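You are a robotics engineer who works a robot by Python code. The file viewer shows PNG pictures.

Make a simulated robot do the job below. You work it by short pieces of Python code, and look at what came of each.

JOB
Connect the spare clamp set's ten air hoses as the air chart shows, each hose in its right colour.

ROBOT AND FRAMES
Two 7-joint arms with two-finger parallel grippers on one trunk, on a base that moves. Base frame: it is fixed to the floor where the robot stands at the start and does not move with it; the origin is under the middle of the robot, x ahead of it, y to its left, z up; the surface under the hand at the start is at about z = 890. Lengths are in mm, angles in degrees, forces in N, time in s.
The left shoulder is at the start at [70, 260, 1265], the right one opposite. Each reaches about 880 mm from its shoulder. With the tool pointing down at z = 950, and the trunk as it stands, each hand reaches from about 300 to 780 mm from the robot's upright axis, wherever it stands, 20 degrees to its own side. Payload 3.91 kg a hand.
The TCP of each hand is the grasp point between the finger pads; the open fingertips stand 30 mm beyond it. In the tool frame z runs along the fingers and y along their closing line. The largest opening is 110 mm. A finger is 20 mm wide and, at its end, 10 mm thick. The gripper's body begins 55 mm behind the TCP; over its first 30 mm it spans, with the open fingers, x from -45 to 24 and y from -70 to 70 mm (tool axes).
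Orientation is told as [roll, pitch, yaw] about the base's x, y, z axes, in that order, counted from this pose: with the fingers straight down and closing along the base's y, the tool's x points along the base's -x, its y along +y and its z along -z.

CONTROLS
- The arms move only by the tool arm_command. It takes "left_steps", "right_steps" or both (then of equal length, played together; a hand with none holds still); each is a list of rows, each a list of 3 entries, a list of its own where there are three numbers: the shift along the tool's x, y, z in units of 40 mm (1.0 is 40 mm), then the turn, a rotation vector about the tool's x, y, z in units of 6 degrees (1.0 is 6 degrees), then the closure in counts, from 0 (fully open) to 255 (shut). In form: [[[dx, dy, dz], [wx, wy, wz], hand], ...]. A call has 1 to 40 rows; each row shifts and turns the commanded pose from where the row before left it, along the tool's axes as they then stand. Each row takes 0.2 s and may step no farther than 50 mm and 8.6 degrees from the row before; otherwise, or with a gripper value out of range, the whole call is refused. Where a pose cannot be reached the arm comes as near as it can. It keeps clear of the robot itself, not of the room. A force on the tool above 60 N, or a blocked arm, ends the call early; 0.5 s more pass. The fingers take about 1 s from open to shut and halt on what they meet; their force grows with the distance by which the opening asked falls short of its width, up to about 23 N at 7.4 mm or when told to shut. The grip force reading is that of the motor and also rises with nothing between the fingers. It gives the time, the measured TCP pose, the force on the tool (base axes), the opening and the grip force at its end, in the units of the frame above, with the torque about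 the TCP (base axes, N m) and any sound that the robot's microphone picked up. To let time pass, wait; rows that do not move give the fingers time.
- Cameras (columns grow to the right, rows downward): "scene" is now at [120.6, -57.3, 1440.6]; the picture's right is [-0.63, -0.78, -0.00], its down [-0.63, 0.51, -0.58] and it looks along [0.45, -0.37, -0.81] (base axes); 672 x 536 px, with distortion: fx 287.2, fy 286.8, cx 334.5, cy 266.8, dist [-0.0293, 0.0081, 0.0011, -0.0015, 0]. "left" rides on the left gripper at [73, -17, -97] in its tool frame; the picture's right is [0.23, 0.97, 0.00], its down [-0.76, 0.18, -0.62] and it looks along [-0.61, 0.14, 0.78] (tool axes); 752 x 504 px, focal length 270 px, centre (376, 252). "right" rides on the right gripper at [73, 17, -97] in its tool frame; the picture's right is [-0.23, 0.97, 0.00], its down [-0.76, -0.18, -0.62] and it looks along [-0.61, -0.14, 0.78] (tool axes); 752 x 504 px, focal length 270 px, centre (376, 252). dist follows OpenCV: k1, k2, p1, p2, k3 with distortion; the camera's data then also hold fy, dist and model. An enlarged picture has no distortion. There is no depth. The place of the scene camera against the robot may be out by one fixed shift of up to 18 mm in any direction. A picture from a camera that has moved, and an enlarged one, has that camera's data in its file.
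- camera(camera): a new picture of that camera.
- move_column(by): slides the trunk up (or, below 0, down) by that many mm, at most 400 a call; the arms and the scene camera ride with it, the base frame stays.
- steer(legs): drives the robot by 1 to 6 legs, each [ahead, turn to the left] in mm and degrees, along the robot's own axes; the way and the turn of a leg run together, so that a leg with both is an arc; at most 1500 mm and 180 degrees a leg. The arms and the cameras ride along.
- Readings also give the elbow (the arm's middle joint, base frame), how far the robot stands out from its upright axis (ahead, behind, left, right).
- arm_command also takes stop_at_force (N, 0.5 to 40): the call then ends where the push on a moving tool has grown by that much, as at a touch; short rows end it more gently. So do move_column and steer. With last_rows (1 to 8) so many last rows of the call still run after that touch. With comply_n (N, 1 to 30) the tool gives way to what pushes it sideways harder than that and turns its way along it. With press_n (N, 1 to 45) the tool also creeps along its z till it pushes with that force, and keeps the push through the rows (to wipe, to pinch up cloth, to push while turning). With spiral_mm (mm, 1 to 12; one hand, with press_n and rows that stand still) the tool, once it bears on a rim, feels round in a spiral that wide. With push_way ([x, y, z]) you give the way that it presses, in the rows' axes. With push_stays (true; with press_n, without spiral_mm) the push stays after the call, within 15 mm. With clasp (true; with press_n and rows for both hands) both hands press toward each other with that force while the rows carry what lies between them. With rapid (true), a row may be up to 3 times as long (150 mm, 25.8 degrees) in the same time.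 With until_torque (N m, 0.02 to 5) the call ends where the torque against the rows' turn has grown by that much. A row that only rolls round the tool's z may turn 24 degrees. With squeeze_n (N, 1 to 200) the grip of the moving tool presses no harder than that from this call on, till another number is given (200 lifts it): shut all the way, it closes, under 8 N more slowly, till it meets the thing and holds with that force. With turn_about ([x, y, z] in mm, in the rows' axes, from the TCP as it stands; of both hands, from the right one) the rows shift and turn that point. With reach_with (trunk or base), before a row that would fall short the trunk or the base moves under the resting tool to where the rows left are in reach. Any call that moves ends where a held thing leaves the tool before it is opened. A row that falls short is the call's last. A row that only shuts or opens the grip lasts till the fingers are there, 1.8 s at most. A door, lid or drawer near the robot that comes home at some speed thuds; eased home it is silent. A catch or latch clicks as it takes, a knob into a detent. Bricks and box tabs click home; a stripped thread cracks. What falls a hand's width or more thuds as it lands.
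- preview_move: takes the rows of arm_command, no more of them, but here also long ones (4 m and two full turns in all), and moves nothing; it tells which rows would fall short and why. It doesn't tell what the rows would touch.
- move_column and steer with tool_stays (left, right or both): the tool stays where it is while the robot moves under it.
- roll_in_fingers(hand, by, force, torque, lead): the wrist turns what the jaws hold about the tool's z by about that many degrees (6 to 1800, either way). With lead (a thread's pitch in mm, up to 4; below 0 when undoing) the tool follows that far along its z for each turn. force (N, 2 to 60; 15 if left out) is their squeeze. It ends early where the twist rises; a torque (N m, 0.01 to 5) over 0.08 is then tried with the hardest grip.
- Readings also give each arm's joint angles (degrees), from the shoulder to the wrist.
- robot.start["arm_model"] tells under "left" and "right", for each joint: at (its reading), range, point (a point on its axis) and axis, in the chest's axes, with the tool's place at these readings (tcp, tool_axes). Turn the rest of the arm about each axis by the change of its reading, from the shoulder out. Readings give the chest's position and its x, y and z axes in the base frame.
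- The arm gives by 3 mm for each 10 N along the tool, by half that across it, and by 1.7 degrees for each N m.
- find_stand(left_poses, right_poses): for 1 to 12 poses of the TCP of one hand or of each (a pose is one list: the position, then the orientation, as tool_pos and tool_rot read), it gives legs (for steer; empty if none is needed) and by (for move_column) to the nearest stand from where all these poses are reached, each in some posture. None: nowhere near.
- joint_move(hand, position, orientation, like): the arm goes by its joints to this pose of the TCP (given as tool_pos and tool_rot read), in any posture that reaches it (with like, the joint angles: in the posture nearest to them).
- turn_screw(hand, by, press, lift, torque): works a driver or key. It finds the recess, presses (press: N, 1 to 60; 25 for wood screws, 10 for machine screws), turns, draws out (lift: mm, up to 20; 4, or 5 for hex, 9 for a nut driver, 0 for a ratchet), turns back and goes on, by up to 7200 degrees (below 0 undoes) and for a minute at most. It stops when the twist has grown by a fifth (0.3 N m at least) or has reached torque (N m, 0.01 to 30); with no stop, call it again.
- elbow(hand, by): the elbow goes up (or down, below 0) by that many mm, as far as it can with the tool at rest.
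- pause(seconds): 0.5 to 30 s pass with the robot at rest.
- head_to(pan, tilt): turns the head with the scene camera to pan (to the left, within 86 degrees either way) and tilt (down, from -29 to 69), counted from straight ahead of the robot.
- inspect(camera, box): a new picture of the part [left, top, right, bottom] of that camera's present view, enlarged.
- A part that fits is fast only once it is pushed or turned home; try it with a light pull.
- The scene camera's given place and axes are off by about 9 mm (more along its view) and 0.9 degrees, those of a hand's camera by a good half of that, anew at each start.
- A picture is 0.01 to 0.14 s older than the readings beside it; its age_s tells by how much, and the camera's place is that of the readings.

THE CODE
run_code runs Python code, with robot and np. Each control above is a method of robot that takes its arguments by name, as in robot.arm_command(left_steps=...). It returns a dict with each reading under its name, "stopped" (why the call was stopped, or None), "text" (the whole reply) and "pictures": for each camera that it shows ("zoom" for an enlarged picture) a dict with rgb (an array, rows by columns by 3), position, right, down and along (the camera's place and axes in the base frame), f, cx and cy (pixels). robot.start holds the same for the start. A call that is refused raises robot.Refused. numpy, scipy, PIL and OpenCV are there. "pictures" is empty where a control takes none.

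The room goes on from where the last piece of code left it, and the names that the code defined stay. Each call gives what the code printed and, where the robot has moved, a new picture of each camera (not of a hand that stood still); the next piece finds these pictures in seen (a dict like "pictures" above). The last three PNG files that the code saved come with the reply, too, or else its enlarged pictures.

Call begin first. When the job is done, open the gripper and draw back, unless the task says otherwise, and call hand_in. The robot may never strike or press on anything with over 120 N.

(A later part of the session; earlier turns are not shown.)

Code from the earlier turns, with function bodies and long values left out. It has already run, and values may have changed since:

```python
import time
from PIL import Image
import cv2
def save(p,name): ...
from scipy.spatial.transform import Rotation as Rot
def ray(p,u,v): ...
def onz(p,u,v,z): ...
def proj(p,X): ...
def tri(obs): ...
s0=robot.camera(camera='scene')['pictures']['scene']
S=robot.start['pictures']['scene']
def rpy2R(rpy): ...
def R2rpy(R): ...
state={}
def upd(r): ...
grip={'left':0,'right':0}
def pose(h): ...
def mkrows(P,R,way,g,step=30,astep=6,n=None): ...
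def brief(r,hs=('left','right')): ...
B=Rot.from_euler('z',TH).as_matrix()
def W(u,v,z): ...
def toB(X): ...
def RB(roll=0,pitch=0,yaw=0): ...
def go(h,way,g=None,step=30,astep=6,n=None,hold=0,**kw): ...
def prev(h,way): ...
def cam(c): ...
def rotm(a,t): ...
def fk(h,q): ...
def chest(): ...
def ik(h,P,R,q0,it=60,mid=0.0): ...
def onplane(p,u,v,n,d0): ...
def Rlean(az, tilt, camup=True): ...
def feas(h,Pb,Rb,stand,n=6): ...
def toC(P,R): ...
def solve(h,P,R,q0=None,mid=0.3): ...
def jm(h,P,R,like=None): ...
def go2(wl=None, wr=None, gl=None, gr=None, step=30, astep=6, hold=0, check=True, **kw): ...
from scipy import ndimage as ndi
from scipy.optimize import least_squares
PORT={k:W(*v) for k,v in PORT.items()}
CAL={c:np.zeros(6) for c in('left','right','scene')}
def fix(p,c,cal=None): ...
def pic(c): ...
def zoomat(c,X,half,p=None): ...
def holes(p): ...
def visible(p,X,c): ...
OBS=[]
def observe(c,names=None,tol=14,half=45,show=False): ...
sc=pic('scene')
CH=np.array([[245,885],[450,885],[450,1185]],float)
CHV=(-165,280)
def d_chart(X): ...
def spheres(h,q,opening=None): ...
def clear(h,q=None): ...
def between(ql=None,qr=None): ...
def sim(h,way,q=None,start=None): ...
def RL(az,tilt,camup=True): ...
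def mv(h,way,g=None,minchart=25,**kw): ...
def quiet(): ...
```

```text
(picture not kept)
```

```python
def bundle(OBS,usef=True):
    names=list(PORT);views=sorted({(o[0],tuple(o[1]['position'])) for o in OBS});vi={v:i for i,v in enumerate(views)}
    ci=np.array([['left','right','scene'].index(o[0]) for o in OBS]);ni=np.array([names.index(o[2]) for o in OBS]);wi=np.array([vi[(o[0],tuple(o[1]['position']))] for o in OBS])
    A=[];
    for o in OBS:
        M=np.column_stack([o[1]['right'],o[1]['down'],o[1]['along']]);U,_,Vt=np.linalg.svd(M);A.append(U@Vt)
    A=np.array(A);O=np.array([o[1]['position'] for o in OBS]);xy=np.array([[(o[3]-o[1]['cx'])/o[1]['f'],(o[4]-o[1]['cy'])/o[1].get('fy',o[1]['f'])] for o in OBS])
    def res(x,full=False):
        cal=x[:21].reshape(3,7);X=x[21:81].reshape(20,3);V=x[81:].reshape(-1,6)
        Y=np.einsum('nji,nj->ni',A,X[ni]-O)-cal[ci,:3]-V[wi,:3]
        Y=Rot.from_rotvec(np.radians(cal[ci,3:6]+V[wi,3:])).inv().apply(Y)
        e=Y[:,:2]*(1+cal[ci,6:7]/100)-xy*Y[:,2:]
        if full:return e,cal,X,V
        return np.r_[e.ravel()/0.15,(V/[0.8,0.8,0.8,0.12,0.12,0.12]).ravel(),(cal/[8,8,8,1,1,1,1 if usef else 1e-3]).ravel()]
    x0=np.r_[np.zeros(21),np.array([PORT[k] for k in names]).ravel(),np.zeros(6*len(views))]
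    s=least_squares(res,x0,loss='soft_l1',f_scale=2)
    return res(s.x,True),names,views
np.set_printoptions(precision=2)
for usef in(True,False):
    (e,cal,X,V),names,views=bundle(OBS,usef)
    print('rms',np.sqrt((e**2).mean()),np.abs(e).max());print(cal);print('view noise',V.std(0))
for k,x in zip(names,X):print(k,toB(x))
print(V)
```

```text
rms 0.07754762848570043 1.0860071478596516
[[  2.25   1.64   1.94  -0.57  -0.02  -0.15  -0.05]
 [  1.43   0.52   6.6   -0.25  -0.71   0.2   -0.05]
 [  0.28  -1.01 699.8  -29.68  -0.72   0.51 -99.12]]
view noise [0.47 0.47 0.43 0.04 0.04 0.05]
rms 2.8498557970719482 33.97259807104635
[[ 2.5   0.67  4.17 -0.56 -0.02 -0.16 -0.  ]
 [ 1.21 -0.43  8.87 -0.25 -0.72  0.21 -0.  ]
 [-6.5  14.64  5.69 -0.    0.56 -0.5  -0.  ]]
view noise [0.59 0.54 0.57 0.04 0.04 0.05]
C4U [ 527.2  -587.68  930.58]
C4D [ 526.59 -534.06  930.61]
C3U [ 525.69 -454.62  930.53]
C3D [ 525.08 -400.99  930.62]
C2U [ 524.19 -321.52  930.56]
C2D [ 523.59 -267.89  930.55]
C1U [ 522.69 -188.44  930.58]
C1D [ 522.07 -134.81  930.54]
TEST [ 688.95 -572.89  940.7 ]
4A [ 682.65 -455.83  948.68]
4B [ 728.33 -455.32  948.62]
3A [ 682.14 -410.14  948.63]
2A [ 681.64 -364.44  948.56]
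1A [ 681.12 -318.76  948.52]
3B [ 727.81 -409.68  948.62]
2B [ 727.31 -363.96  948.54]
1B [ 726.8  -318.22  948.49]
P [ 700.51 -277.81  948.47]
O2 [ 684.5  -180.61  940.47]
O1 [ 683.94 -130.94  940.43]
[[-0.13 -0.67  0.33  0.03 -0.05  0.08]
 [ 0.23  0.92 -0.65 -0.02  0.08 -0.01]
 [-0.87  0.21  0.15 -0.07 -0.05 -0.1 ]
 [ 0.98 -0.54  1.2   0.02  0.08 -0.02]
 [-0.34 -0.98  0.38  0.06 -0.05  0.08]
 [ 0.16  0.43 -0.92  0.    0.02  0.  ]
 [ 0.02  0.59 -0.36 -0.02 -0.02 -0.03]
 [ 0.62  0.68 -0.14 -0.07 -0.    0.  ]
 [ 0.47  0.3  -0.09 -0.03  0.06 -0.05]
 [ 0.58 -0.73  0.38  0.07 -0.    0.02]
 [-0.94 -0.1   0.07  0.    0.01  0.06]
 [ 0.62 -0.6   0.43  0.03  0.02  0.03]
 [-1.06  0.1   0.84 -0.01 -0.08 -0.05]
 [ 0.11 -0.04 -0.89 -0.01 -0.02  0.02]
 [-0.6   0.36 -0.55  0.01 -0.   -0.02]
 [-0.06  0.11  0.05 -0.    0.01 -0.01]]
at 91 s; pictures: none, as the robot has not moved
```

```python
OBS=[o for o in OBS if o[0]!='scene']
(e,cal,X,V),names,views=bundle(OBS,False);print('rms',np.sqrt((e**2).mean()),np.abs(e).max());print(cal,V.std(0))
for k,x in zip(names,X):PORT[k]=x
for i,c in enumerate(['left','right']):CAL[c]=np.r_[cal[i,:3],np.radians(cal[i,3:6])]
d=PORT['C1D']-PORT['C4U'];TH=np.arctan2(d[1],d[0])-np.pi/2;print(np.degrees(TH));B=Rot.from_euler('z',TH).as_matrix()
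for k in PORT:print(k,toB(PORT[k]))
n0=len(OBS);print(observe('scene',tol=22))
for o in OBS[n0:]:
    oo,dd=ray(o[1],o[3],o[4]);w=PORT[o[2]]-oo;print(o[2],toB(w-dd*(w@dd)),o[1]['f'],o[1].get('fy'),o[1].get('dist'))
quiet()
```

```text
rms 0.02132459771975877 0.10868611766332492
[[ 2.24  1.59  1.93 -0.57 -0.01 -0.16 -0.  ]
 [ 1.43  0.45  6.58 -0.25 -0.71  0.2  -0.  ]
 [-0.   -0.    0.   -0.   -0.    0.    0.  ]] [0.5  0.48 0.45 0.04 0.04 0.05]
-21.346060340210716
C4U [ 520.11 -595.13  930.88]
C4D [ 520.12 -541.16  930.9 ]
C3U [ 520.11 -461.2   930.8 ]
C3D [ 520.11 -407.23  930.88]
C2U [ 520.1  -327.26  930.81]
C2D [ 520.11 -273.29  930.8 ]
C1U [ 520.12 -193.34  930.83]
C1D [ 520.11 -139.38  930.79]
TEST [ 683.03 -582.1   941.01]
4A [ 678.02 -464.21  949.02]
4B [ 723.99 -464.22  948.96]
3A [ 678.02 -418.23  948.98]
2A [ 678.04 -372.26  948.92]
1A [ 678.04 -326.28  948.89]
3B [ 723.99 -418.25  949.04]
2B [ 724.01 -372.26  948.97]
1B [ 724.02 -326.28  948.94]
P [ 698.02 -285.3   948.87]
O2 [ 683.02 -187.32  940.8 ]
O1 [ 683.03 -137.35  940.77]
{'C4U': (np.float64(12.5), np.float64(9.0)), 'C4D': (np.float64(12.9), np.float64(8.8)), 'C3U': (np.float64(13.5), np.float64(8.6)), 'C3D': (np.float64(14.0), np.float64(8.5)), 'C2U': (np.float64(14.8), np.float64(8.5)), 'C2D': (np.float64(15.3), np.float64(8.5)), 'C1U': (np.float64(16.0), np.float64(8.7)), 'C1D': (np.float64(16.6), np.float64(8.9)), 'TEST': (np.float64(12.4), np.float64(8.7)), '4A': (np.float64(13.8), np.float64(8.6)), '4B': (np.float64(13.8), np.float64(8.7)), '3A': (np.float64(14.3), np.float64(8.6)), '3B': (np.float64(14.4), np.float64(8.6)), '2A': (np.float64(14.7), np.float64(8.6)), '1A': (np.float64(15.3), np.float64(8.6)), '2B': (np.float64(14.9), np.float64(8.6)), '1B': (np.float64(15.4), np.float64(8.6)), 'P':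 (np.float64(15.8), np.float64(8.6)), 'O2': (np.float64(17.0), np.float64(8.8)), 'O1': (np.float64(17.6), np.float64(8.8))}
C4U [-10.85  -0.94  -6.04] 3971.0 None None
C4D [-11.16  -0.66  -6.41] 3971.0 None None
C3U [-11.66  -0.48  -6.85] 4005.4 None None
C3D [-12.06  -0.42  -7.15] 4005.4 None None
C2U [-12.65  -0.65  -7.59] 4019.3 None None
C2D [-13.03  -0.84  -7.91] 4019.3 None None
C1U [-13.52  -1.4   -8.49] 4005.4 None None
C1D [-13.8   -1.83  -8.96] 4005.4 None None
TEST [-9.47 -1.06 -7.98] 4409.7 None None
4A [-10.29  -0.33  -9.14] 3410.8 None None
4B [-9.93 -0.38 -9.61] 3410.8 None None
3A [-10.65  -0.18  -9.52] 3410.8 None None
3B [-10.28  -0.22 -10.03] 3410.8 None None
2A [-10.98  -0.28  -9.84] 3417.1 None None
1A [-11.36  -0.2  -10.21] 3417.1 None None
2B [-10.63  -0.27 -10.39] 3417.1 None None
1B [-11.01  -0.14 -10.8 ] 3417.1 None None
P [-11.57  -0.09 -10.83] 4409.7 None None
O2 [-12.58  -0.51 -11.44] 4409.7 None None
O1 [-12.94  -0.72 -11.91] 4409.7 None None
at 91 s; pictures: blank.png
```

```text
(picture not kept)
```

```python
def fitcam(c,obs,prior=(10,1)):
    def res(x):
        r=[]
        for o in obs:
            oo,dd=ray(fix(o[1],c,np.r_[x[:3],np.radians(x[3:])]),o[3],o[4]);r+=list(np.cross(PORT[o[2]]-oo,dd)/0.1)
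        return np.r_[r,x[:3]/prior[0],x[3:]/prior[1]]
    s=least_squares(res,np.zeros(6));return np.r_[s.x[:3],np.radians(s.x[3:])],np.sqrt(np.mean(s.fun[:-6]**2))*0.1
CAL['scene'],e=fitcam('scene',OBS[n0:]);print(CAL['scene'][:3],np.degrees(CAL['scene'][3:]),e)
sc=pic('scene');X=onz(sc,281,342,895);print(toB(X))
zs={c:zoomat(c,X,28) for c in('left','right','scene')}
for c in zs: save(zs[c],f'z_{c}.png')
```

```text
[-8.7  11.93  1.22] [-0.24  0.74 -0.57] 0.037323734692622054
[ 399.96 -229.25  895.  ]
at 91 s; pictures: z_left.png, z_right.png, z_scene.png
```

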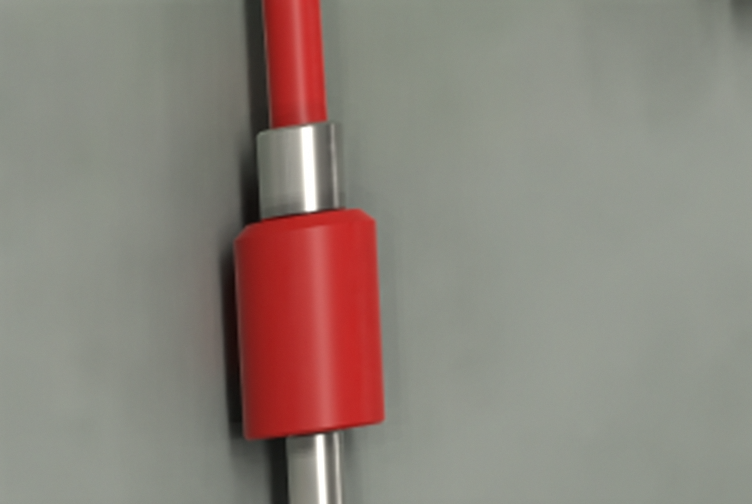

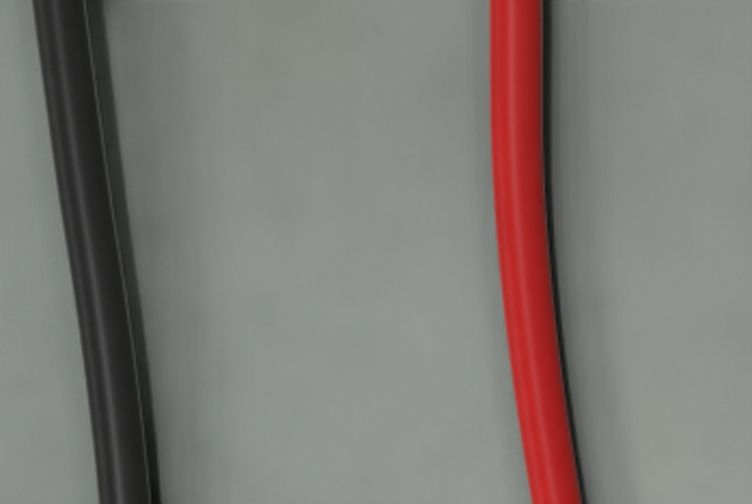

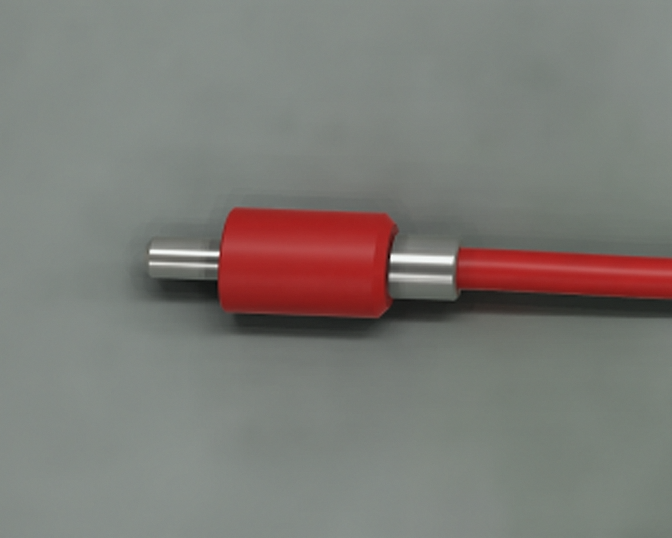

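```python
DIM=dict(Rc=8.0,Lc=24.,rs=3.0,Ls=11.,rf=4.75,Lf=10.)
def projN(p,X):
    Y=np.asarray(X,float)-p['position'];d=Y@p['along']
    return np.stack([p['cx']+p['f']*(Y@p['right'])/d,p['cy']+p['f']*(Y@p['down'])/d],-1)
def perp(a):
    e=np.cross(a,[0,0,1.]) if abs(a[2])<0.9 else np.cross(a,[1.,0,0]);e/=np.linalg.norm(e);return e,np.cross(a,e)
def profile(D): # (s,r) rings; s from the collar's middle toward the tip
    h=D['Lc']/2
    return dict(collar=[(h,D['Rc']-0.4),(h-0.4,D['Rc']),(-h+2,D['Rc']),(-h,D['Rc']-1.5)],stem=[(h,D['rs']),(h+D['Ls']-0.7,D['rs']),(h+D['Ls'],D['rs']-0.7)],ferr=[(-h,D['rf']),(-h-D['Lf'],D['rf'])])
_t=np.linspace(0,2*np.pi,48,endpoint=False)
def hulls(p,c,a,D):
    e1,e2=perp(a);ring=np.outer(np.cos(_t),e1)+np.outer(np.sin(_t),e2);out={}
    for k,pr in profile(D).items():
        uv=projN(p,np.vstack([c+s*a+r*ring for s,r in pr]));idx=cv2.convexHull(uv.astype(np.float32),returnPoints=False)[:,0];out[k]=uv[idx]
    return out
def sdist(H,pts):
    E=np.roll(H,-1,0)-H;L=np.linalg.norm(E,axis=1);k=L>1e-6;N=np.stack([E[k,1],-E[k,0]],1)/L[k,None];Hk=H[k]
    if ((Hk-H.mean(0))*N).sum()<0:N=-N
    return (pts@N.T-(Hk*N).sum(1)).max(1)
def outline(H,n):
    Hc=np.vstack([H,H[:1]]);s=np.r_[0,np.cumsum(np.linalg.norm(np.diff(Hc,axis=0),axis=1))];t=np.linspace(0,s[-1],n,endpoint=False)
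    f=lambda t:np.stack([np.interp(t%s[-1],s,Hc[:,0]),np.interp(t%s[-1],s,Hc[:,1])],1)
    P=f(t);T=f(t+1)-f(t-1);N=np.stack([T[:,1],-T[:,0]],1);N/=np.linalg.norm(N,axis=1)[:,None]+1e-9
    if ((P-H.mean(0))*N).sum()<0:N=-N
    return P,N
def score(rgb,col):
    im=cv2.GaussianBlur(rgb,(0,0),1.2).astype(np.float32);r,g,b=im[...,0],im[...,1],im[...,2];s=(r+g+b)/3+15
    if col=='red':return (r-(g+b)/2)/s/1.3
    if col=='blue':return (b-r)/s/1.1
    if col=='yellow':return ((r+g)/2-b)/s/0.9
    if col=='black':return -np.log(s)/1.0
    return np.log(s)
def boxhit(o,X,P,R,lo,hi):
    a=R.T@(o-P);d=(X-o)@R
    with np.errstate(all='ignore'):t1=(lo-a)/d;t2=(hi-a)/d
    tn=np.minimum(t1,t2).max(1);tf=np.maximum(t1,t2).min(1);return (tn<tf)&(tn<1)&(tf>0)
def occluders():
    o=[]
    for h in('left','right'):
        P,R=pose(h);w=state[h+'_gripper_width']/2
        o+=[(P,R,np.array([-11.5,w-0.5,-55]),np.array([11.5,w+13,31.5])),(P,R,np.array([-11.5,-w-13,-55]),np.array([11.5,-w+0.5,31.5])),(P,R,np.array([-45,-70,-100]),np.array([24,70,-55]))]
    return o
def fitplug(ps,c,a,col,D=None,dims=False,ranges=(4,2.5,1.5,1,0.7),prior=None,name='fit.png',draw=True,occ=None):
    D=dict(D or DIM);c=np.array(c,float);a=np.array(a,float)/np.linalg.norm(a);keys=['Rc','Lc','rs','Ls'] if dims else []
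    sc_=[(score(p['rgb'],col),score(p['rgb'],'lum')) for p in ps];occ=occluders() if occ is None else occ
    for rg in ranges:
        data=[]
        for p,(S1,S2) in zip(ps,sc_):
            Hs=hulls(p,c,a,D);dep=(c-p['position'])@p['along'];k=p['f']/dep;Hh,Ww=S1.shape;stem_front=(p['position']-c)@a>D['Lc']/2
            for part,n in(('collar',90),('stem',36)):
                P,N=outline(Hs[part],n);ok=(P[:,0]>3)&(P[:,0]<Ww-4)&(P[:,1]>3)&(P[:,1]<Hh-4)
                if part=='collar':ok&=(sdist(Hs['ferr'],P)>0.5*k)&(sdist(Hs['stem'],P)>0.5*k)
                else:ok&=sdist(Hs['collar'],P)>0.7*k
                X=p['position']+dep*(p['along']+np.outer((P[:,0]-p['cx'])/p['f'],p['right'])+np.outer((P[:,1]-p['cy'])/p['f'],p['down']))
                for b_ in occ:ok&=~boxhit(p['position'],X,*b_)
                P,N=P[ok],N[ok]
                if not len(P):continue
                rr=rg if part=='collar' else min(rg,1.2)
                t=np.arange(-rr*k-2,rr*k+2.1,1.0);Q=P[:,None]+t[None,:,None]*N[:,None]
                val=ndi.map_coordinates(S1 if part=='collar' else S2,[Q[...,1],Q[...,0]],order=1,mode='nearest')
                g=val[:,:-4]-val[:,4:];tt=t[2:-2]
                if part=='stem':g=np.abs(g)
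                g=g*np.exp(-0.5*(tt/(rr*k))**2);j=g.argmax(1);gm=g.max(1)
                w=np.clip(gm/0.25,0,1)*(gm>0.03)*(1 if part=='collar' else (0.5 if rg<1.3 else 0))
                data.append((p,part,P+tt[j][:,None]*N,w,k))
        e1,e2=perp(a);c0,a0,D0=c.copy(),a.copy(),dict(D)
        def unpack(x):
            aa=a0+(x[3]*e1+x[4]*e2)/15;DD=dict(D0)
            for i,kk in enumerate(keys):DD[kk]+=x[5+i]
            return c0+x[:3],aa/np.linalg.norm(aa),DD
        def res(x):
            cc,aa,DD=unpack(x);r=[];cache={}
            for p,part,Q,w,k in data:
                if id(p) not in cache:cache[id(p)]=hulls(p,cc,aa,DD)
                r.append(sdist(cache[id(p)][part],Q)/k*w)
            r.append(x*0.03)
            if prior:r.append(prior(cc,aa))
            return np.concatenate(r)
        s=least_squares(res,np.zeros(5+len(keys)),loss='cauchy',f_scale=max(rg/5,0.15),diff_step=None,x_scale=1,max_nfev=15,jac='3-point');c,a,D=unpack(s.x)
    ims=[];inl=[]
    for p in ps:
        im=p['rgb'].copy()
        for H in hulls(p,c,a,D).values():cv2.polylines(im,[np.round(H*8).astype(np.int32)],True,(0,255,0),1,cv2.LINE_AA,3)
        Hs=hulls(p,c,a,D);n_in=n_all=0
        for p2,part,Q,w,k in data:
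            if p2 is p:
                d=np.abs(sdist(Hs[part],Q))/k
                if part=='collar':n_in+=int(((d<0.3)&(w>0)).sum());n_all+=len(d)
                for q_,w_ in zip(Q,w):
                    if w_>0:cv2.circle(im,(int(q_[0]),int(q_[1])),2,(255,0,255),-1)
        inl.append((n_in,n_all));ims.append(cv2.resize(im,(int(im.shape[1]*380/im.shape[0]),380),interpolation=cv2.INTER_AREA))
    if draw:Image.fromarray(np.hstack(ims)).save(name)
    return (c,a,D,inl) if dims else (c,a,inl)
X,e=tri([(zs['left'],309,325),(zs['scene'],305,262)]);print(toB(X),e)
zs={c:zoomat(c,X,32) for c in('left','scene')}
t0=time.time();c_,a_,D_,inl=fitplug(list(zs.values()),X,B[:,1],'red',dims=True);print(toB(c_),toB(a_),D_,inl,time.time()-t0)
```

```text
[ 404.08 -222.88  886.03] [0.15951356282902862, 0.1595135628291141]
[ 404.05 -223.08  886.04] [ 0.03  1.   -0.02] {'Rc': np.float64(7.316179255987476), 'Lc': np.float64(24.204131673828712), 'rs': np.float64(2.824896491903992), 'Ls': np.float64(10.71505779620618), 'rf': 4.75, 'Lf': 10.0} [(68, 69), (52, 69)] 3.2502596378326416
at 91 s; pictures: fit.png
```

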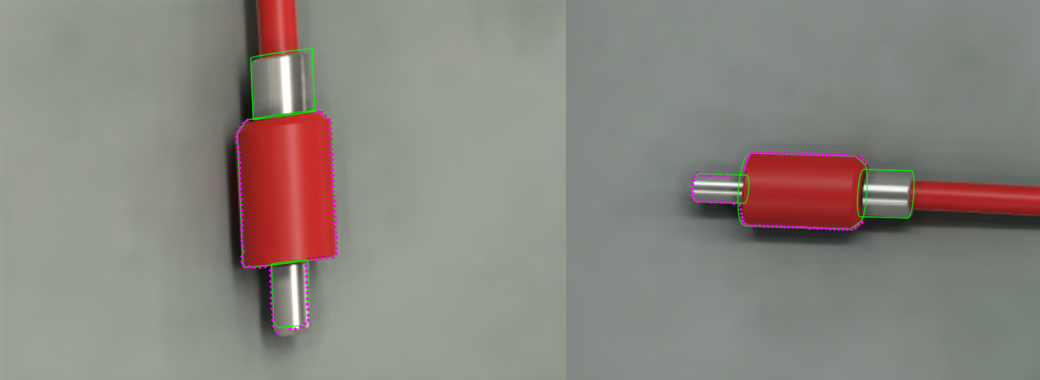

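```python
DIM=dict(Rc=7.35,Lc=24.,rs=2.9,Ls=11.3,rf=4.5,Lf=10.);ZT=878.7
CH=np.array([[245,878],[448,878],[430,1160]],float);CHV=(-162,275)
def locate(X,a,col,cams=('left','right','scene'),half=32,prior=None,name='fit.png',ranges=(4,2.5,1.5,1,0.7)):
    ps=[]
    for c in cams:
        p=pic(c)
        if visible(p,X,c):ps.append(zoomat(c,X,half,p))
    global lastps;lastps=ps
    return fitplug(ps,X,a,col,prior=prior,name=name,ranges=ranges)
ontable=lambda c,a:np.array([(c[2]-886.0)*3,a[2]*30])
sc=pic('scene')
ENDS={}
for n,uv,s,col in[('k1L',(327,324),1,'black'),('k1R',(510,318),-1,'black'),('b0L',(302,398),1,'blue')]:
    c_,a_,inl=locate(onz(sc,*uv,886),B[:,1]*s,col,prior=ontable,name=f'fit_{n}.png');ENDS[n]=(c_,a_);print(n,toB(c_),toB(a_),inl)
for uv in[(300,188),(440,190),(200,188)]:print('wall foot',toB(onz(sc,*uv,ZT)))
for n,uv in dict(bA_L=(134,196),bA_R=(274,197),bC_L=(298,190),bC_R=(434,192),yL=(298,205),yR=(473,207),bB_L=(193,216),kA=(105,207),kB=(120,218),k2L=(299,368),k2R=(504,368),b0R=(516,397),rR=(477,348)).items():print(n,toB(onz(sc,*uv,886)))
```

```text
k1L [ 446.71 -331.03  886.  ] [-0.04  1.   -0.03] [(45, 70), (25, 62), (42, 68)]
k1R [ 467.12 -770.86  884.91] [ 0.05 -1.   -0.01] [(32, 70), (50, 70)]
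b0L [ 285.15 -283.33  885.79] [-0.01  1.   -0.  ] [(61, 68), (70, 70)]
wall foot [ 935.31 -231.45  878.7 ]
wall foot [ 938.12 -702.85  878.7 ]
wall foot [929.69 100.39 878.7 ]
bA_L [879.89 296.92 886.  ]
bA_R [ 881.26 -152.78  886.  ]
bC_L [ 916.51 -226.87  886.  ]
bC_R [ 918.63 -676.22  886.  ]
yL [ 845.83 -232.29  886.  ]
yR [ 850.86 -788.78  886.  ]
bB_L [792.94  81.44 886.  ]
kA [828.7  367.09 886.  ]
kB [782.02 299.61 886.  ]
k2L [ 346.1 -272.3  886. ]
k2R [ 347.53 -719.11  886.  ]
b0R [ 288.39 -725.09  886.  ]
rR [ 392.13 -671.16  886.  ]
at 91 s; pictures: fit_k1L.png, fit_k1R.png, fit_b0L.png
```

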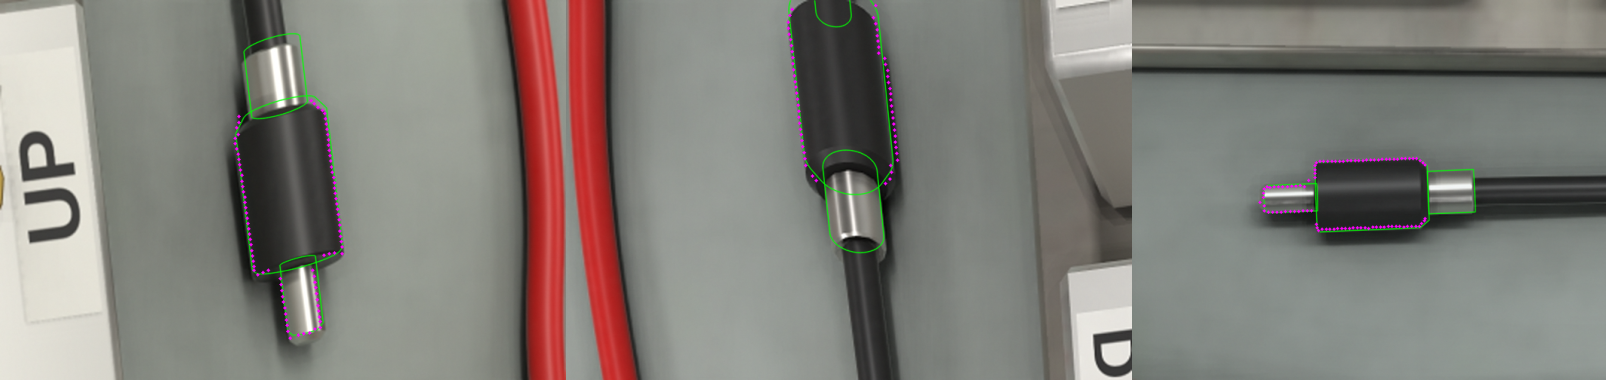

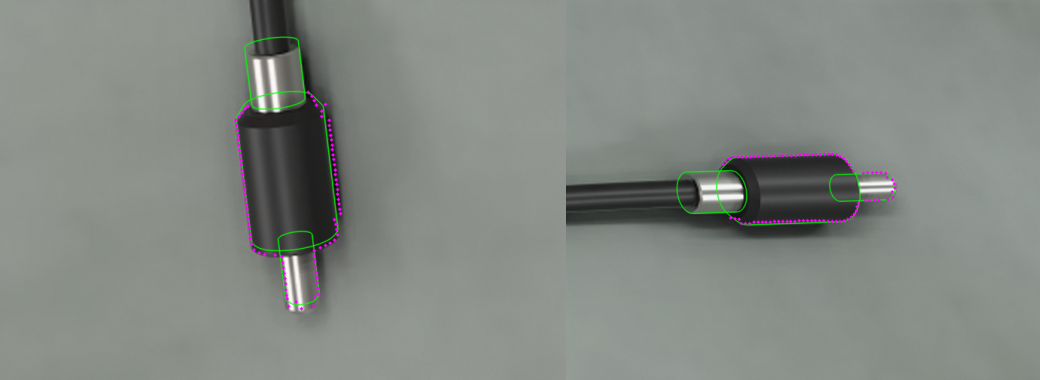

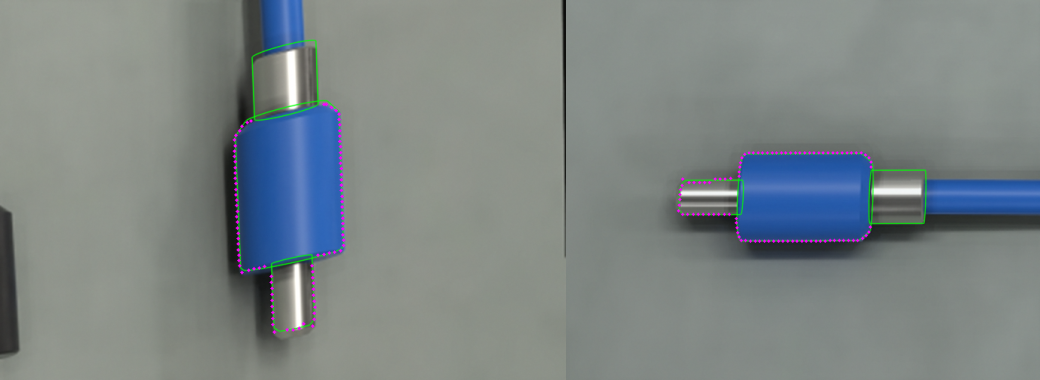

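```python
DIM.update(Ls=11.8,Lf=9.3)
def cnt(w): return int(round(255*(1-w/110)))
def clear(h,q=None):
    s=spheres(h,state[h+'_joint angles'] if q is None else q);b=s[:,:3]@B
    return dict(chart=round(float((d_chart(s[:,:3])-s[:,3]).min())),wall=round(float((935-b[:,0]-s[:,3]).min())),low=round(float((b[:,2]-s[:,3]).min())))
c_,a_=ENDS['k1L'];G=c_-a_*46;G[2]=ZT+30+40
r=mv('left',[(W(520,-300,1080),RL(90,15)),(G,RL(90,0))],g=cnt(30),hold=2)
z=zoomat('left',np.r_[G[:2],882],55);save(z,'a.png')
```

```text
left [ 448.66 -375.23  947.3 ] q [  93.  -11. -123.   97.  -56.   -1.  -73.] pred [  94.  -12. -126.   97.  -53.   -0.  -72.] {'chart': 118, 'wall': 397, 'low': 917} btw 214 F [0.3, 0.1, -0.6]
at 95 s; pictures: scene, left, a.png
```

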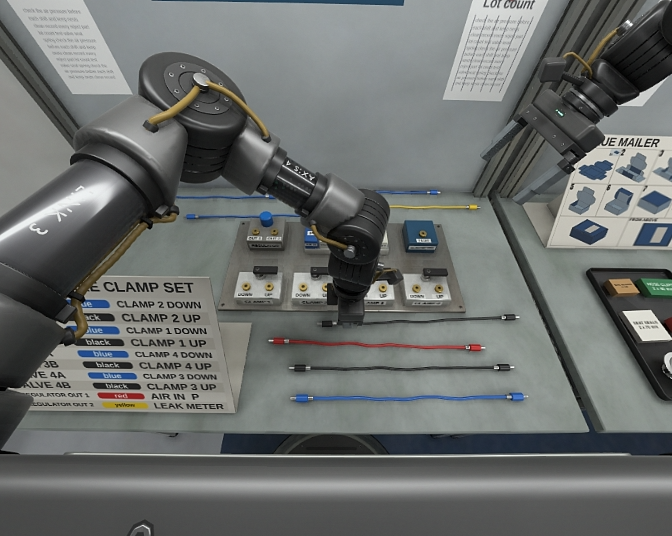

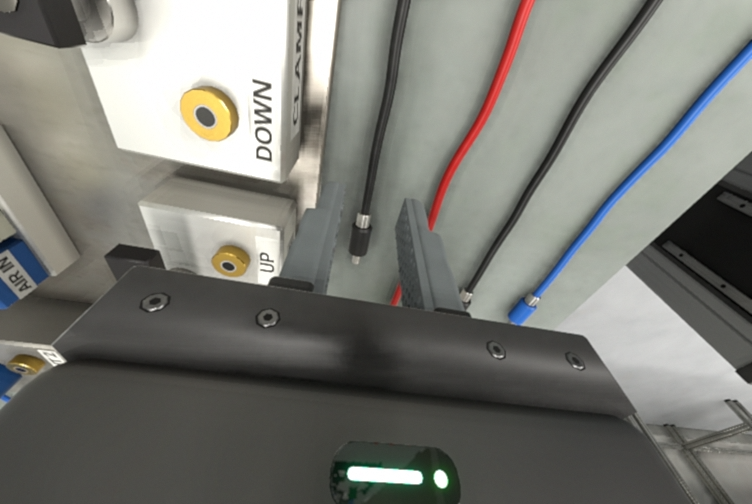

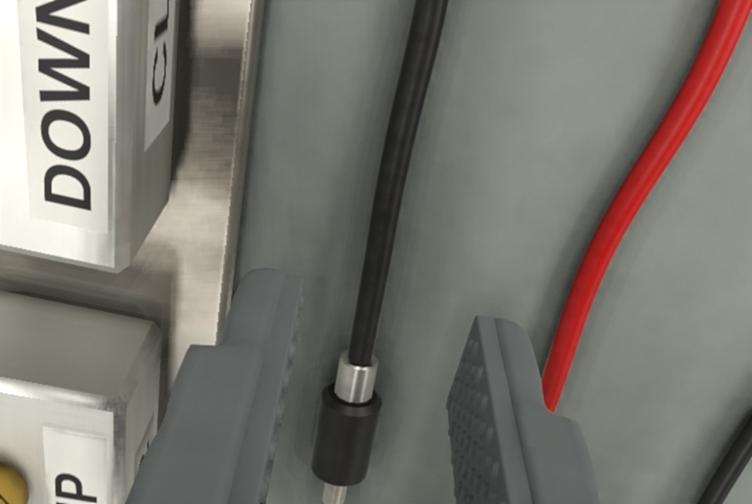

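```python
for uv in[(365,350),(376,270),(385,200),(400,130)]:print(toB(onz(z,*uv,884)))
def rel(h,d,g=None,n=None,step=30,hold=0,**kw):
    P,R=pose(h);return go(h,(P+np.array(d,float),R),g=g,n=n,step=step,hold=hold,**kw)
def setgrip(h,g,**kw):
    grip[h]=int(g);return upd(robot.arm_command(**{h+'_steps':[[[0,0,0],[0,0,0],int(g)]]},**kw))
Gp=onz(z,380,240,884);print(toB(Gp))
r=go('left',(np.r_[G[:2],ZT+30+8],RL(90,0)),hold=1)
r=rel('left',[0,0,-12],step=2,stop_at_force=3);print(r['text'][:600])
```

```text
[ 446.28 -353.58  884.  ]
[ 448.09 -373.82  884.  ]
[ 449.61 -389.33  884.  ]
[ 449.82 -403.44  884.  ]
[ 448.74 -380.7   884.  ]
STOPPED stopped in row 5 (left hand): the force on the tool changed by as much as was asked; the commanded pose now lies on the row's line, as far along as the tool got
time: 97.0
left_tool_pos: [279.4, -514.7, 910.7]
left_tool_rot: [0.1, -0.2, 68.5]
left_wrist_force: [-0.3, 0.0, 0.5]
left_ft_torque: [0.01, -0.02, 0.01]
left_gripper_width: 29.7
left_gripper_force: 0.2
left_joint angles: [84.2, -9.6, -119.8, 91.6, -61.5, -6.4, -79.0]
left_elbow: [380.9, -338.3, 1293.2]
right_tool_pos: [315.6, -817.8, 1221.7]
right_tool_rot: [0.0, 30.0, -102.1]
right_wrist_force: [0.1, -1.1, 0.7]
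right_ft_torque: [0.0, 0.03, 0.01]
right_gripper_width: 109.7
right_gripper_force: 0.2
right_joint angles: [123.0, 44.6, -126.2, 91.1, -55.1, 46.1, -134.3]
right_elbow: [29.5, -928.8,
at 97 s; pictures: scene, left
```

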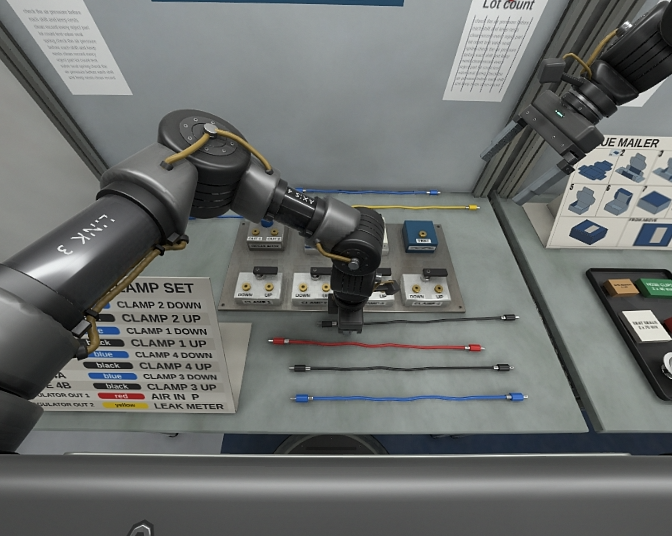

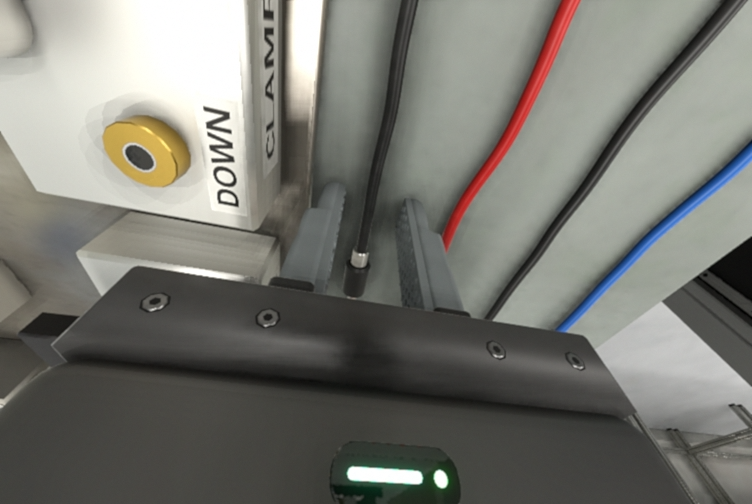

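```python
r=setgrip('left',255);brief(r,['left'])
r=rel('left',[0,0,60],step=10,hold=2);brief(r,['left']);print(r.get('left_mean force'))
sc=pic('scene');save(zoomat('scene',W(450,-500,900),170,sc),'a.png')
```

```text
left pos [279.6, -515.1, 910.7] rot [0.1, -0.2, 68.5] F [-0.3, 1.0, 0.0] w 5.1 gf 23.1 q [84.2, -9.7, -119.9, 91.6, -61.4, -6.4, -79.1]
left pos [280.1, -513.8, 969.5] rot [0.1, -0.2, 68.4] F [-0.7, -0.4, -0.5] w 5.1 gf 23.1 q [90.7, -8.1, -114.7, 98.5, -65.5, -2.7, -74.4]
[-0.73, 0.3, -0.26]
at 100 s; pictures: scene, left, a.png
```

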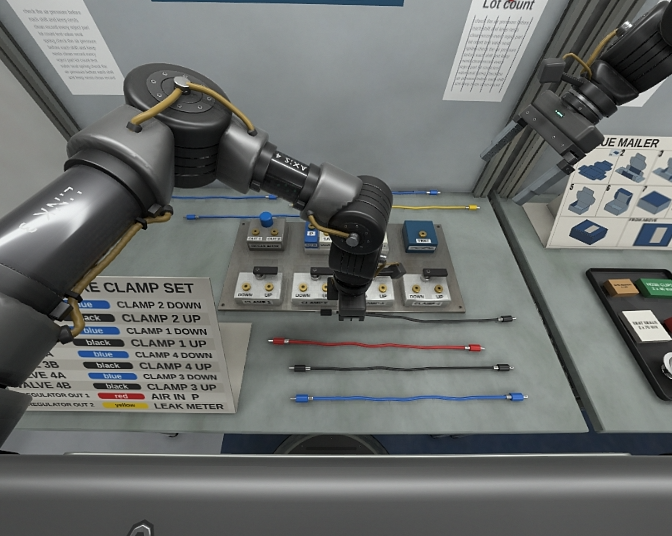

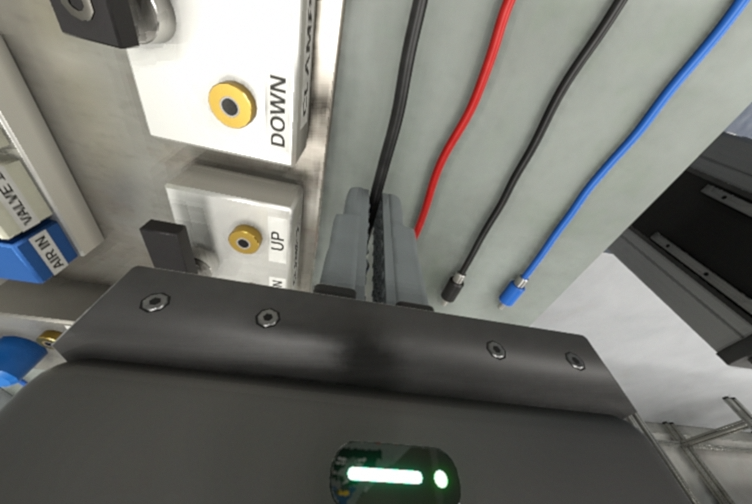

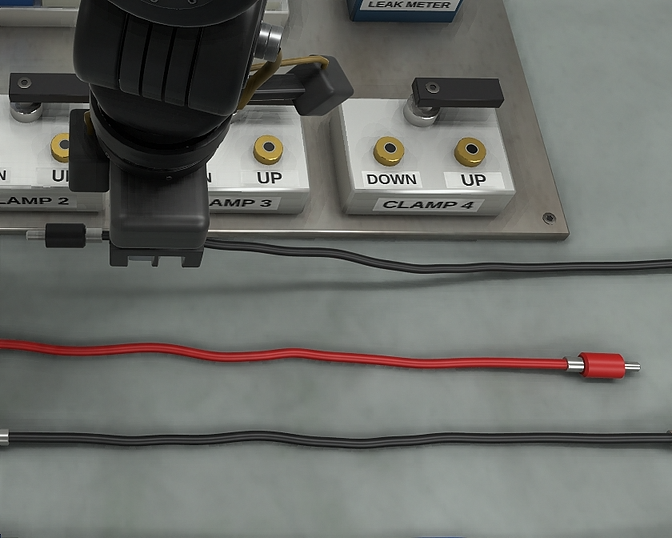

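```python
r=mv('right',[(W(600,-760,1220),RL(-80,30))])
r=mv('left',[(W(445,-390,1100),RL(90,0)),(W(460,-390,1300),RL(90,0))],step=15,hold=3)
print(r['left_gripper_width'])
```

```text
right [ 600.75 -760.28 1220.2 ] q [ 125.   45. -138.   74.  -64.   57. -159.] pred [ 126.   44. -141.   75.  -60.   59. -157.] {'chart': 519, 'wall': 250, 'low': 1192} btw 300 F [-0.8, -0.4, 0.2]
left [ 459.91 -389.73 1301.1 ] q [ 133.   -4. -102.   98.  -68.   40.  -74.] pred [126.  -4. -92.  95. -81.  35. -78.] {'chart': 249, 'wall': 402, 'low': 1271} btw 261 F [-0.5, -0.5, -0.3]
5.1
at 108 s; pictures: scene, right, left
```

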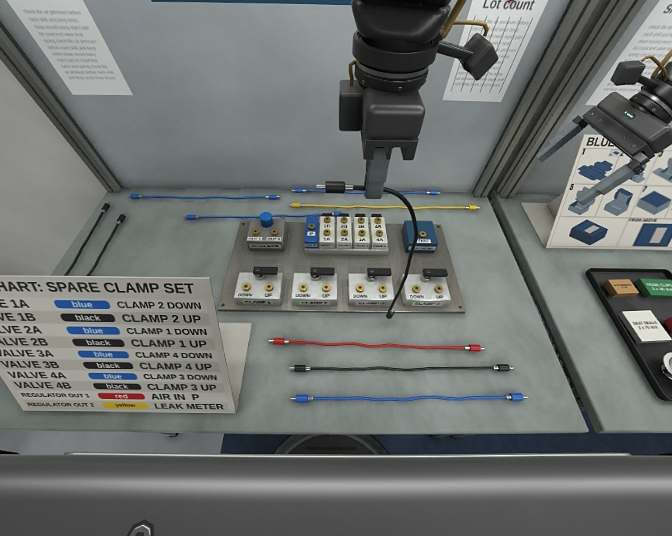

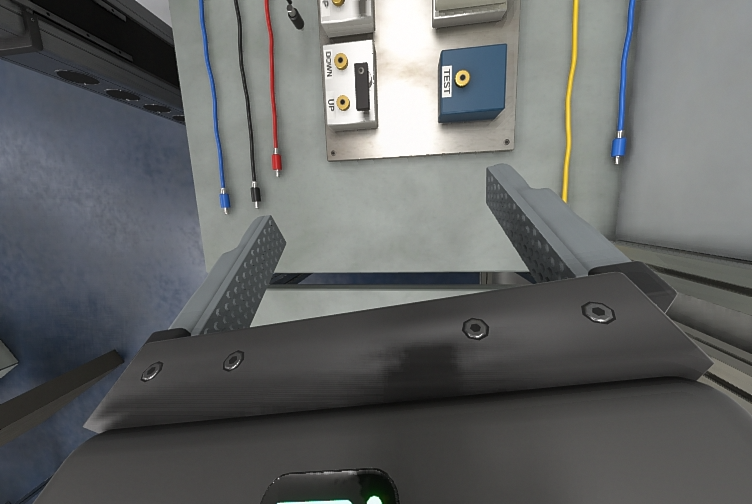

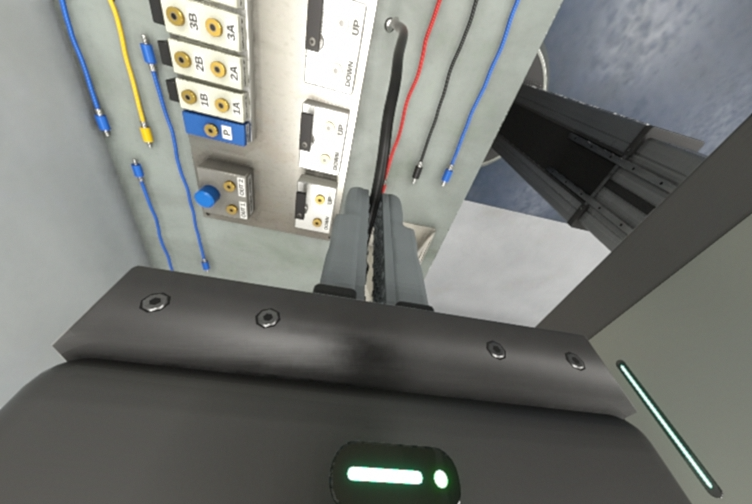

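```python
r=mv('left',[(W(460,-390,1400),RL(90,30))],step=12,astep=4,hold=3)
r=mv('right',[(W(450,-640,1060),RL(-90,46))],g=cnt(45),hold=2)
r=upd(robot.pause(seconds=2))
```

```text
left [ 459.66 -390.47 1400.1 ] q [129.  15. -87. 105. -56.  34. -68.] pred [129.  15. -87. 105. -56.  34. -68.] {'chart': 287, 'wall': 402, 'low': 1288} btw 316 F [0.1, 0.8, -0.7]
right [ 451.01 -641.12 1059.1 ] q [  99.   70. -123.  118.  -33.   23. -130.] pred [  99.   70. -123.  119.  -32.   23. -130.] {'chart': 454, 'wall': 410, 'low': 1034} btw 290 F [-1.3, 0.6, 0.3]
at 122 s; pictures: scene, right, left
```

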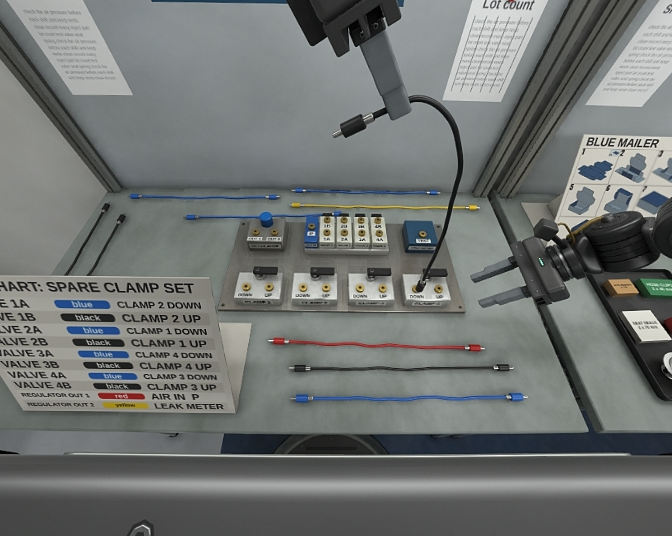

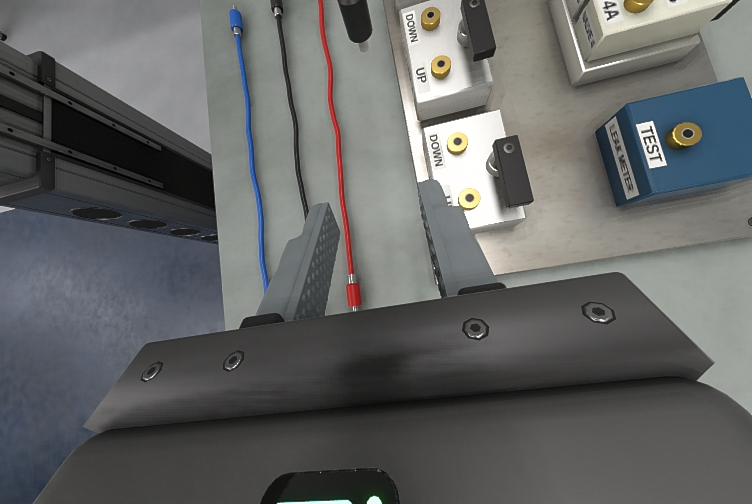

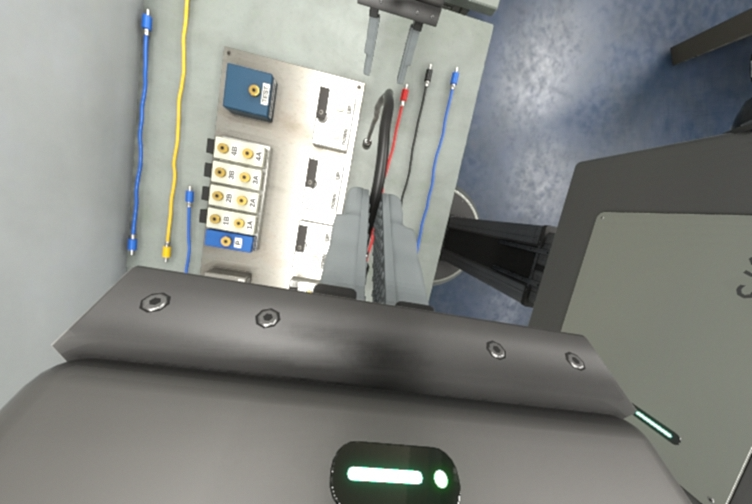

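```python
def S_(c): return fix(seen[c],c)
X,e=tri([(S_('scene'),420,288),(S_('right'),356,20),(S_('left'),367,144)]);print(toB(X),e)
AL=46
def graspfor(c,a,az,alpha=AL,back=9.5):
    # tool pose that takes a plug (collar centre c, tip direction a), leaning toward az, camera up
    l=B@np.array([np.cos(np.radians(az)),np.sin(np.radians(az)),0]);l=l-a*(l@a);l/=np.linalg.norm(l);t=np.radians(alpha)
    z=a*np.cos(t)-l*np.sin(t);x=-a*np.sin(t)-l*np.cos(t);R=np.column_stack([x,np.cross(z,x),z])
    off=np.array([-10+back*np.sin(t),0,30-back*np.cos(t)])
    return c-R@off,R
DOWN=np.array([0,0,-1.])
P,R=graspfor(X,DOWN,-90)
r=mv('right',[(P+W(0,-55,10),R)],hold=2)
c_,a_,inl=locate(X,DOWN,'black',cams=('right','scene'),half=30);print(toB(c_),toB(a_),inl)
```

```text
[ 456.64 -510.76 1039.81] [1.3263516496902066, 0.8814064024070818, 1.7233695520803467]
right [ 456.69 -580.38 1068.4 ] q [  96.   64. -119.  123.  -30.   15. -122.] pred [  97.   63. -120.  123.  -29.   16. -121.] {'chart': 392, 'wall': 405, 'low': 1042} btw 237 F [0.2, -0.3, 0.1]
[ 454.76 -506.5  1041.39] [ 0.01 -0.01 -1.  ] [(41, 67), (38, 64)]
at 126 s; pictures: scene, right, fit.png
```

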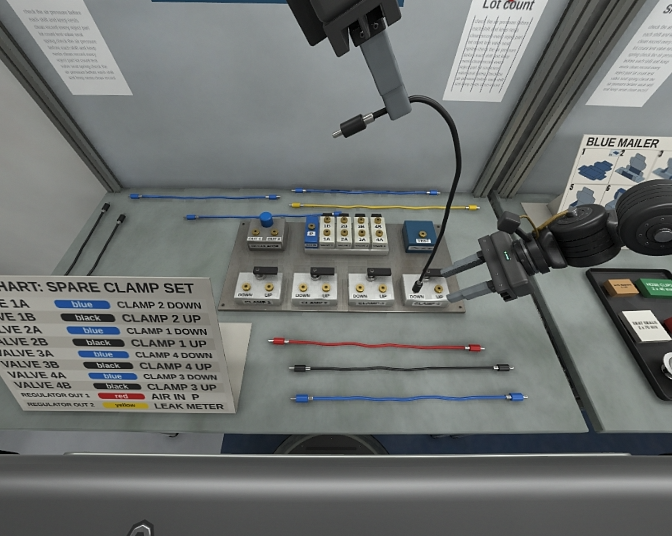

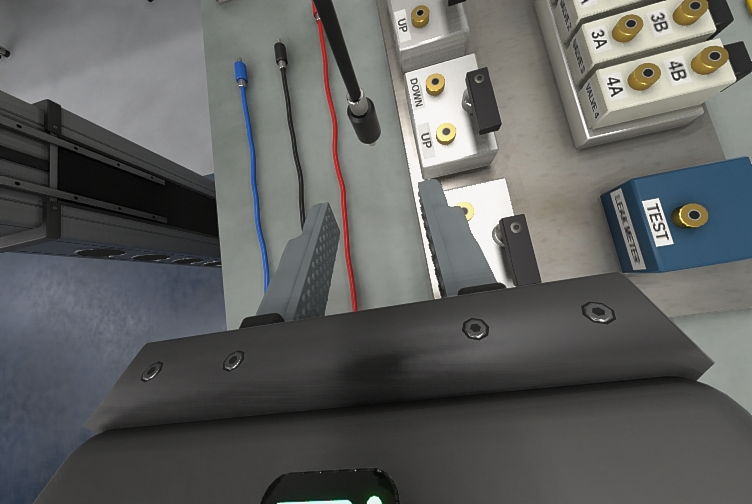

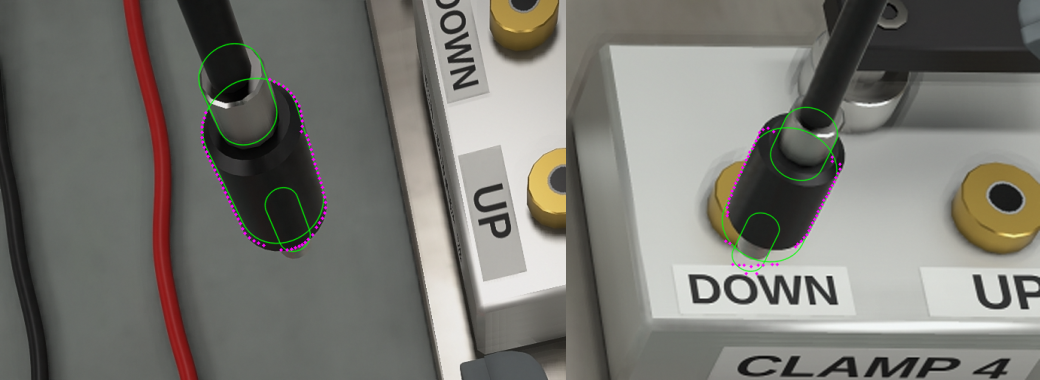

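```python
upd(robot.pause(seconds=15))
for i in range(3):
    c_,a_,inl=locate(c_,a_,'black',cams=('right','scene'),half=30);print(toB(c_),toB(a_),inl,state['time'])
    upd(robot.pause(seconds=0.7))
```

```text
[ 456.33 -505.04 1043.06] [ 0.   -0.01 -1.  ] [(58, 66), (63, 66)] 141.3
[ 456.31 -505.03 1043.08] [ 0.   -0.01 -1.  ] [(58, 66), (65, 66)] 142.0
[ 456.31 -505.02 1043.06] [ 0.   -0.01 -1.  ] [(61, 66), (65, 66)] 142.7
at 143 s; pictures: scene, fit.png
```

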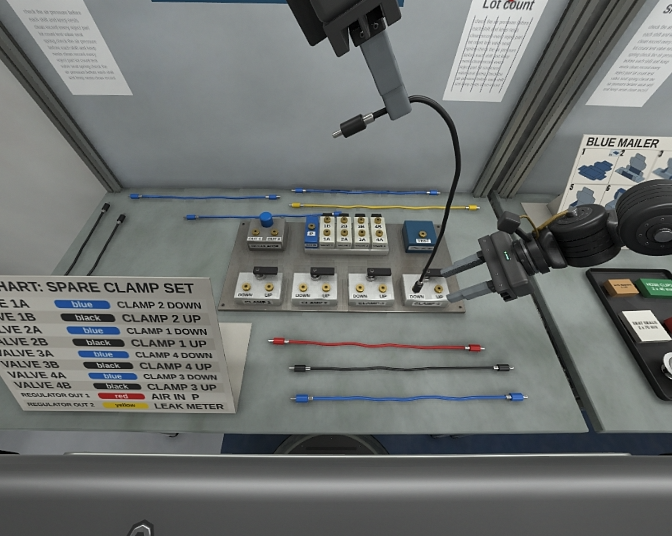

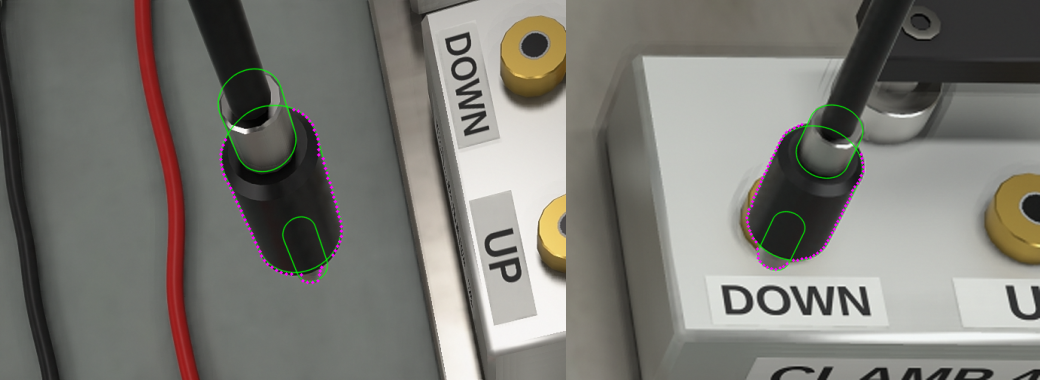

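```python
def intool(h,c,a):
    P,R=pose(h);return R.T@(c-P),R.T@a
def show_in(h,c,a):
    o,d=intool(h,c,a);print('in tool',o,'alpha',round(np.degrees(np.arctan2(-d[0],d[2])),1),'side',round(np.degrees(np.arcsin(d[1])),1))
P,R=graspfor(c_,a_,-90)
r=mv('right',[(P+W(0,-15,0),R)],step=15,hold=1);r=go('right',(P,R),step=6,hold=2)
c2,a2,inl=locate(c_,a_,'black',cams=('right','scene'),half=30);print(toB(c2),toB(a2),inl);show_in('right',c2,a2)
```

```text
right [ 455.45 -532.44 1061.2 ] q [  93.   57. -117.  125.  -28.    8. -116.] pred [  94.   57. -118.  125.  -27.    8. -117.] {'chart': 345, 'wall': 405, 'low': 1037} btw 208 F [0.5, -0.5, 0.2]
[ 456.37 -504.55 1043.25] [ 0. -0. -1.] [(65, 70), (56, 59)]
in tool [-2.7  -0.84 23.35] alpha 45.8 side -0.4
at 146 s; pictures: scene, right, fit.png
```

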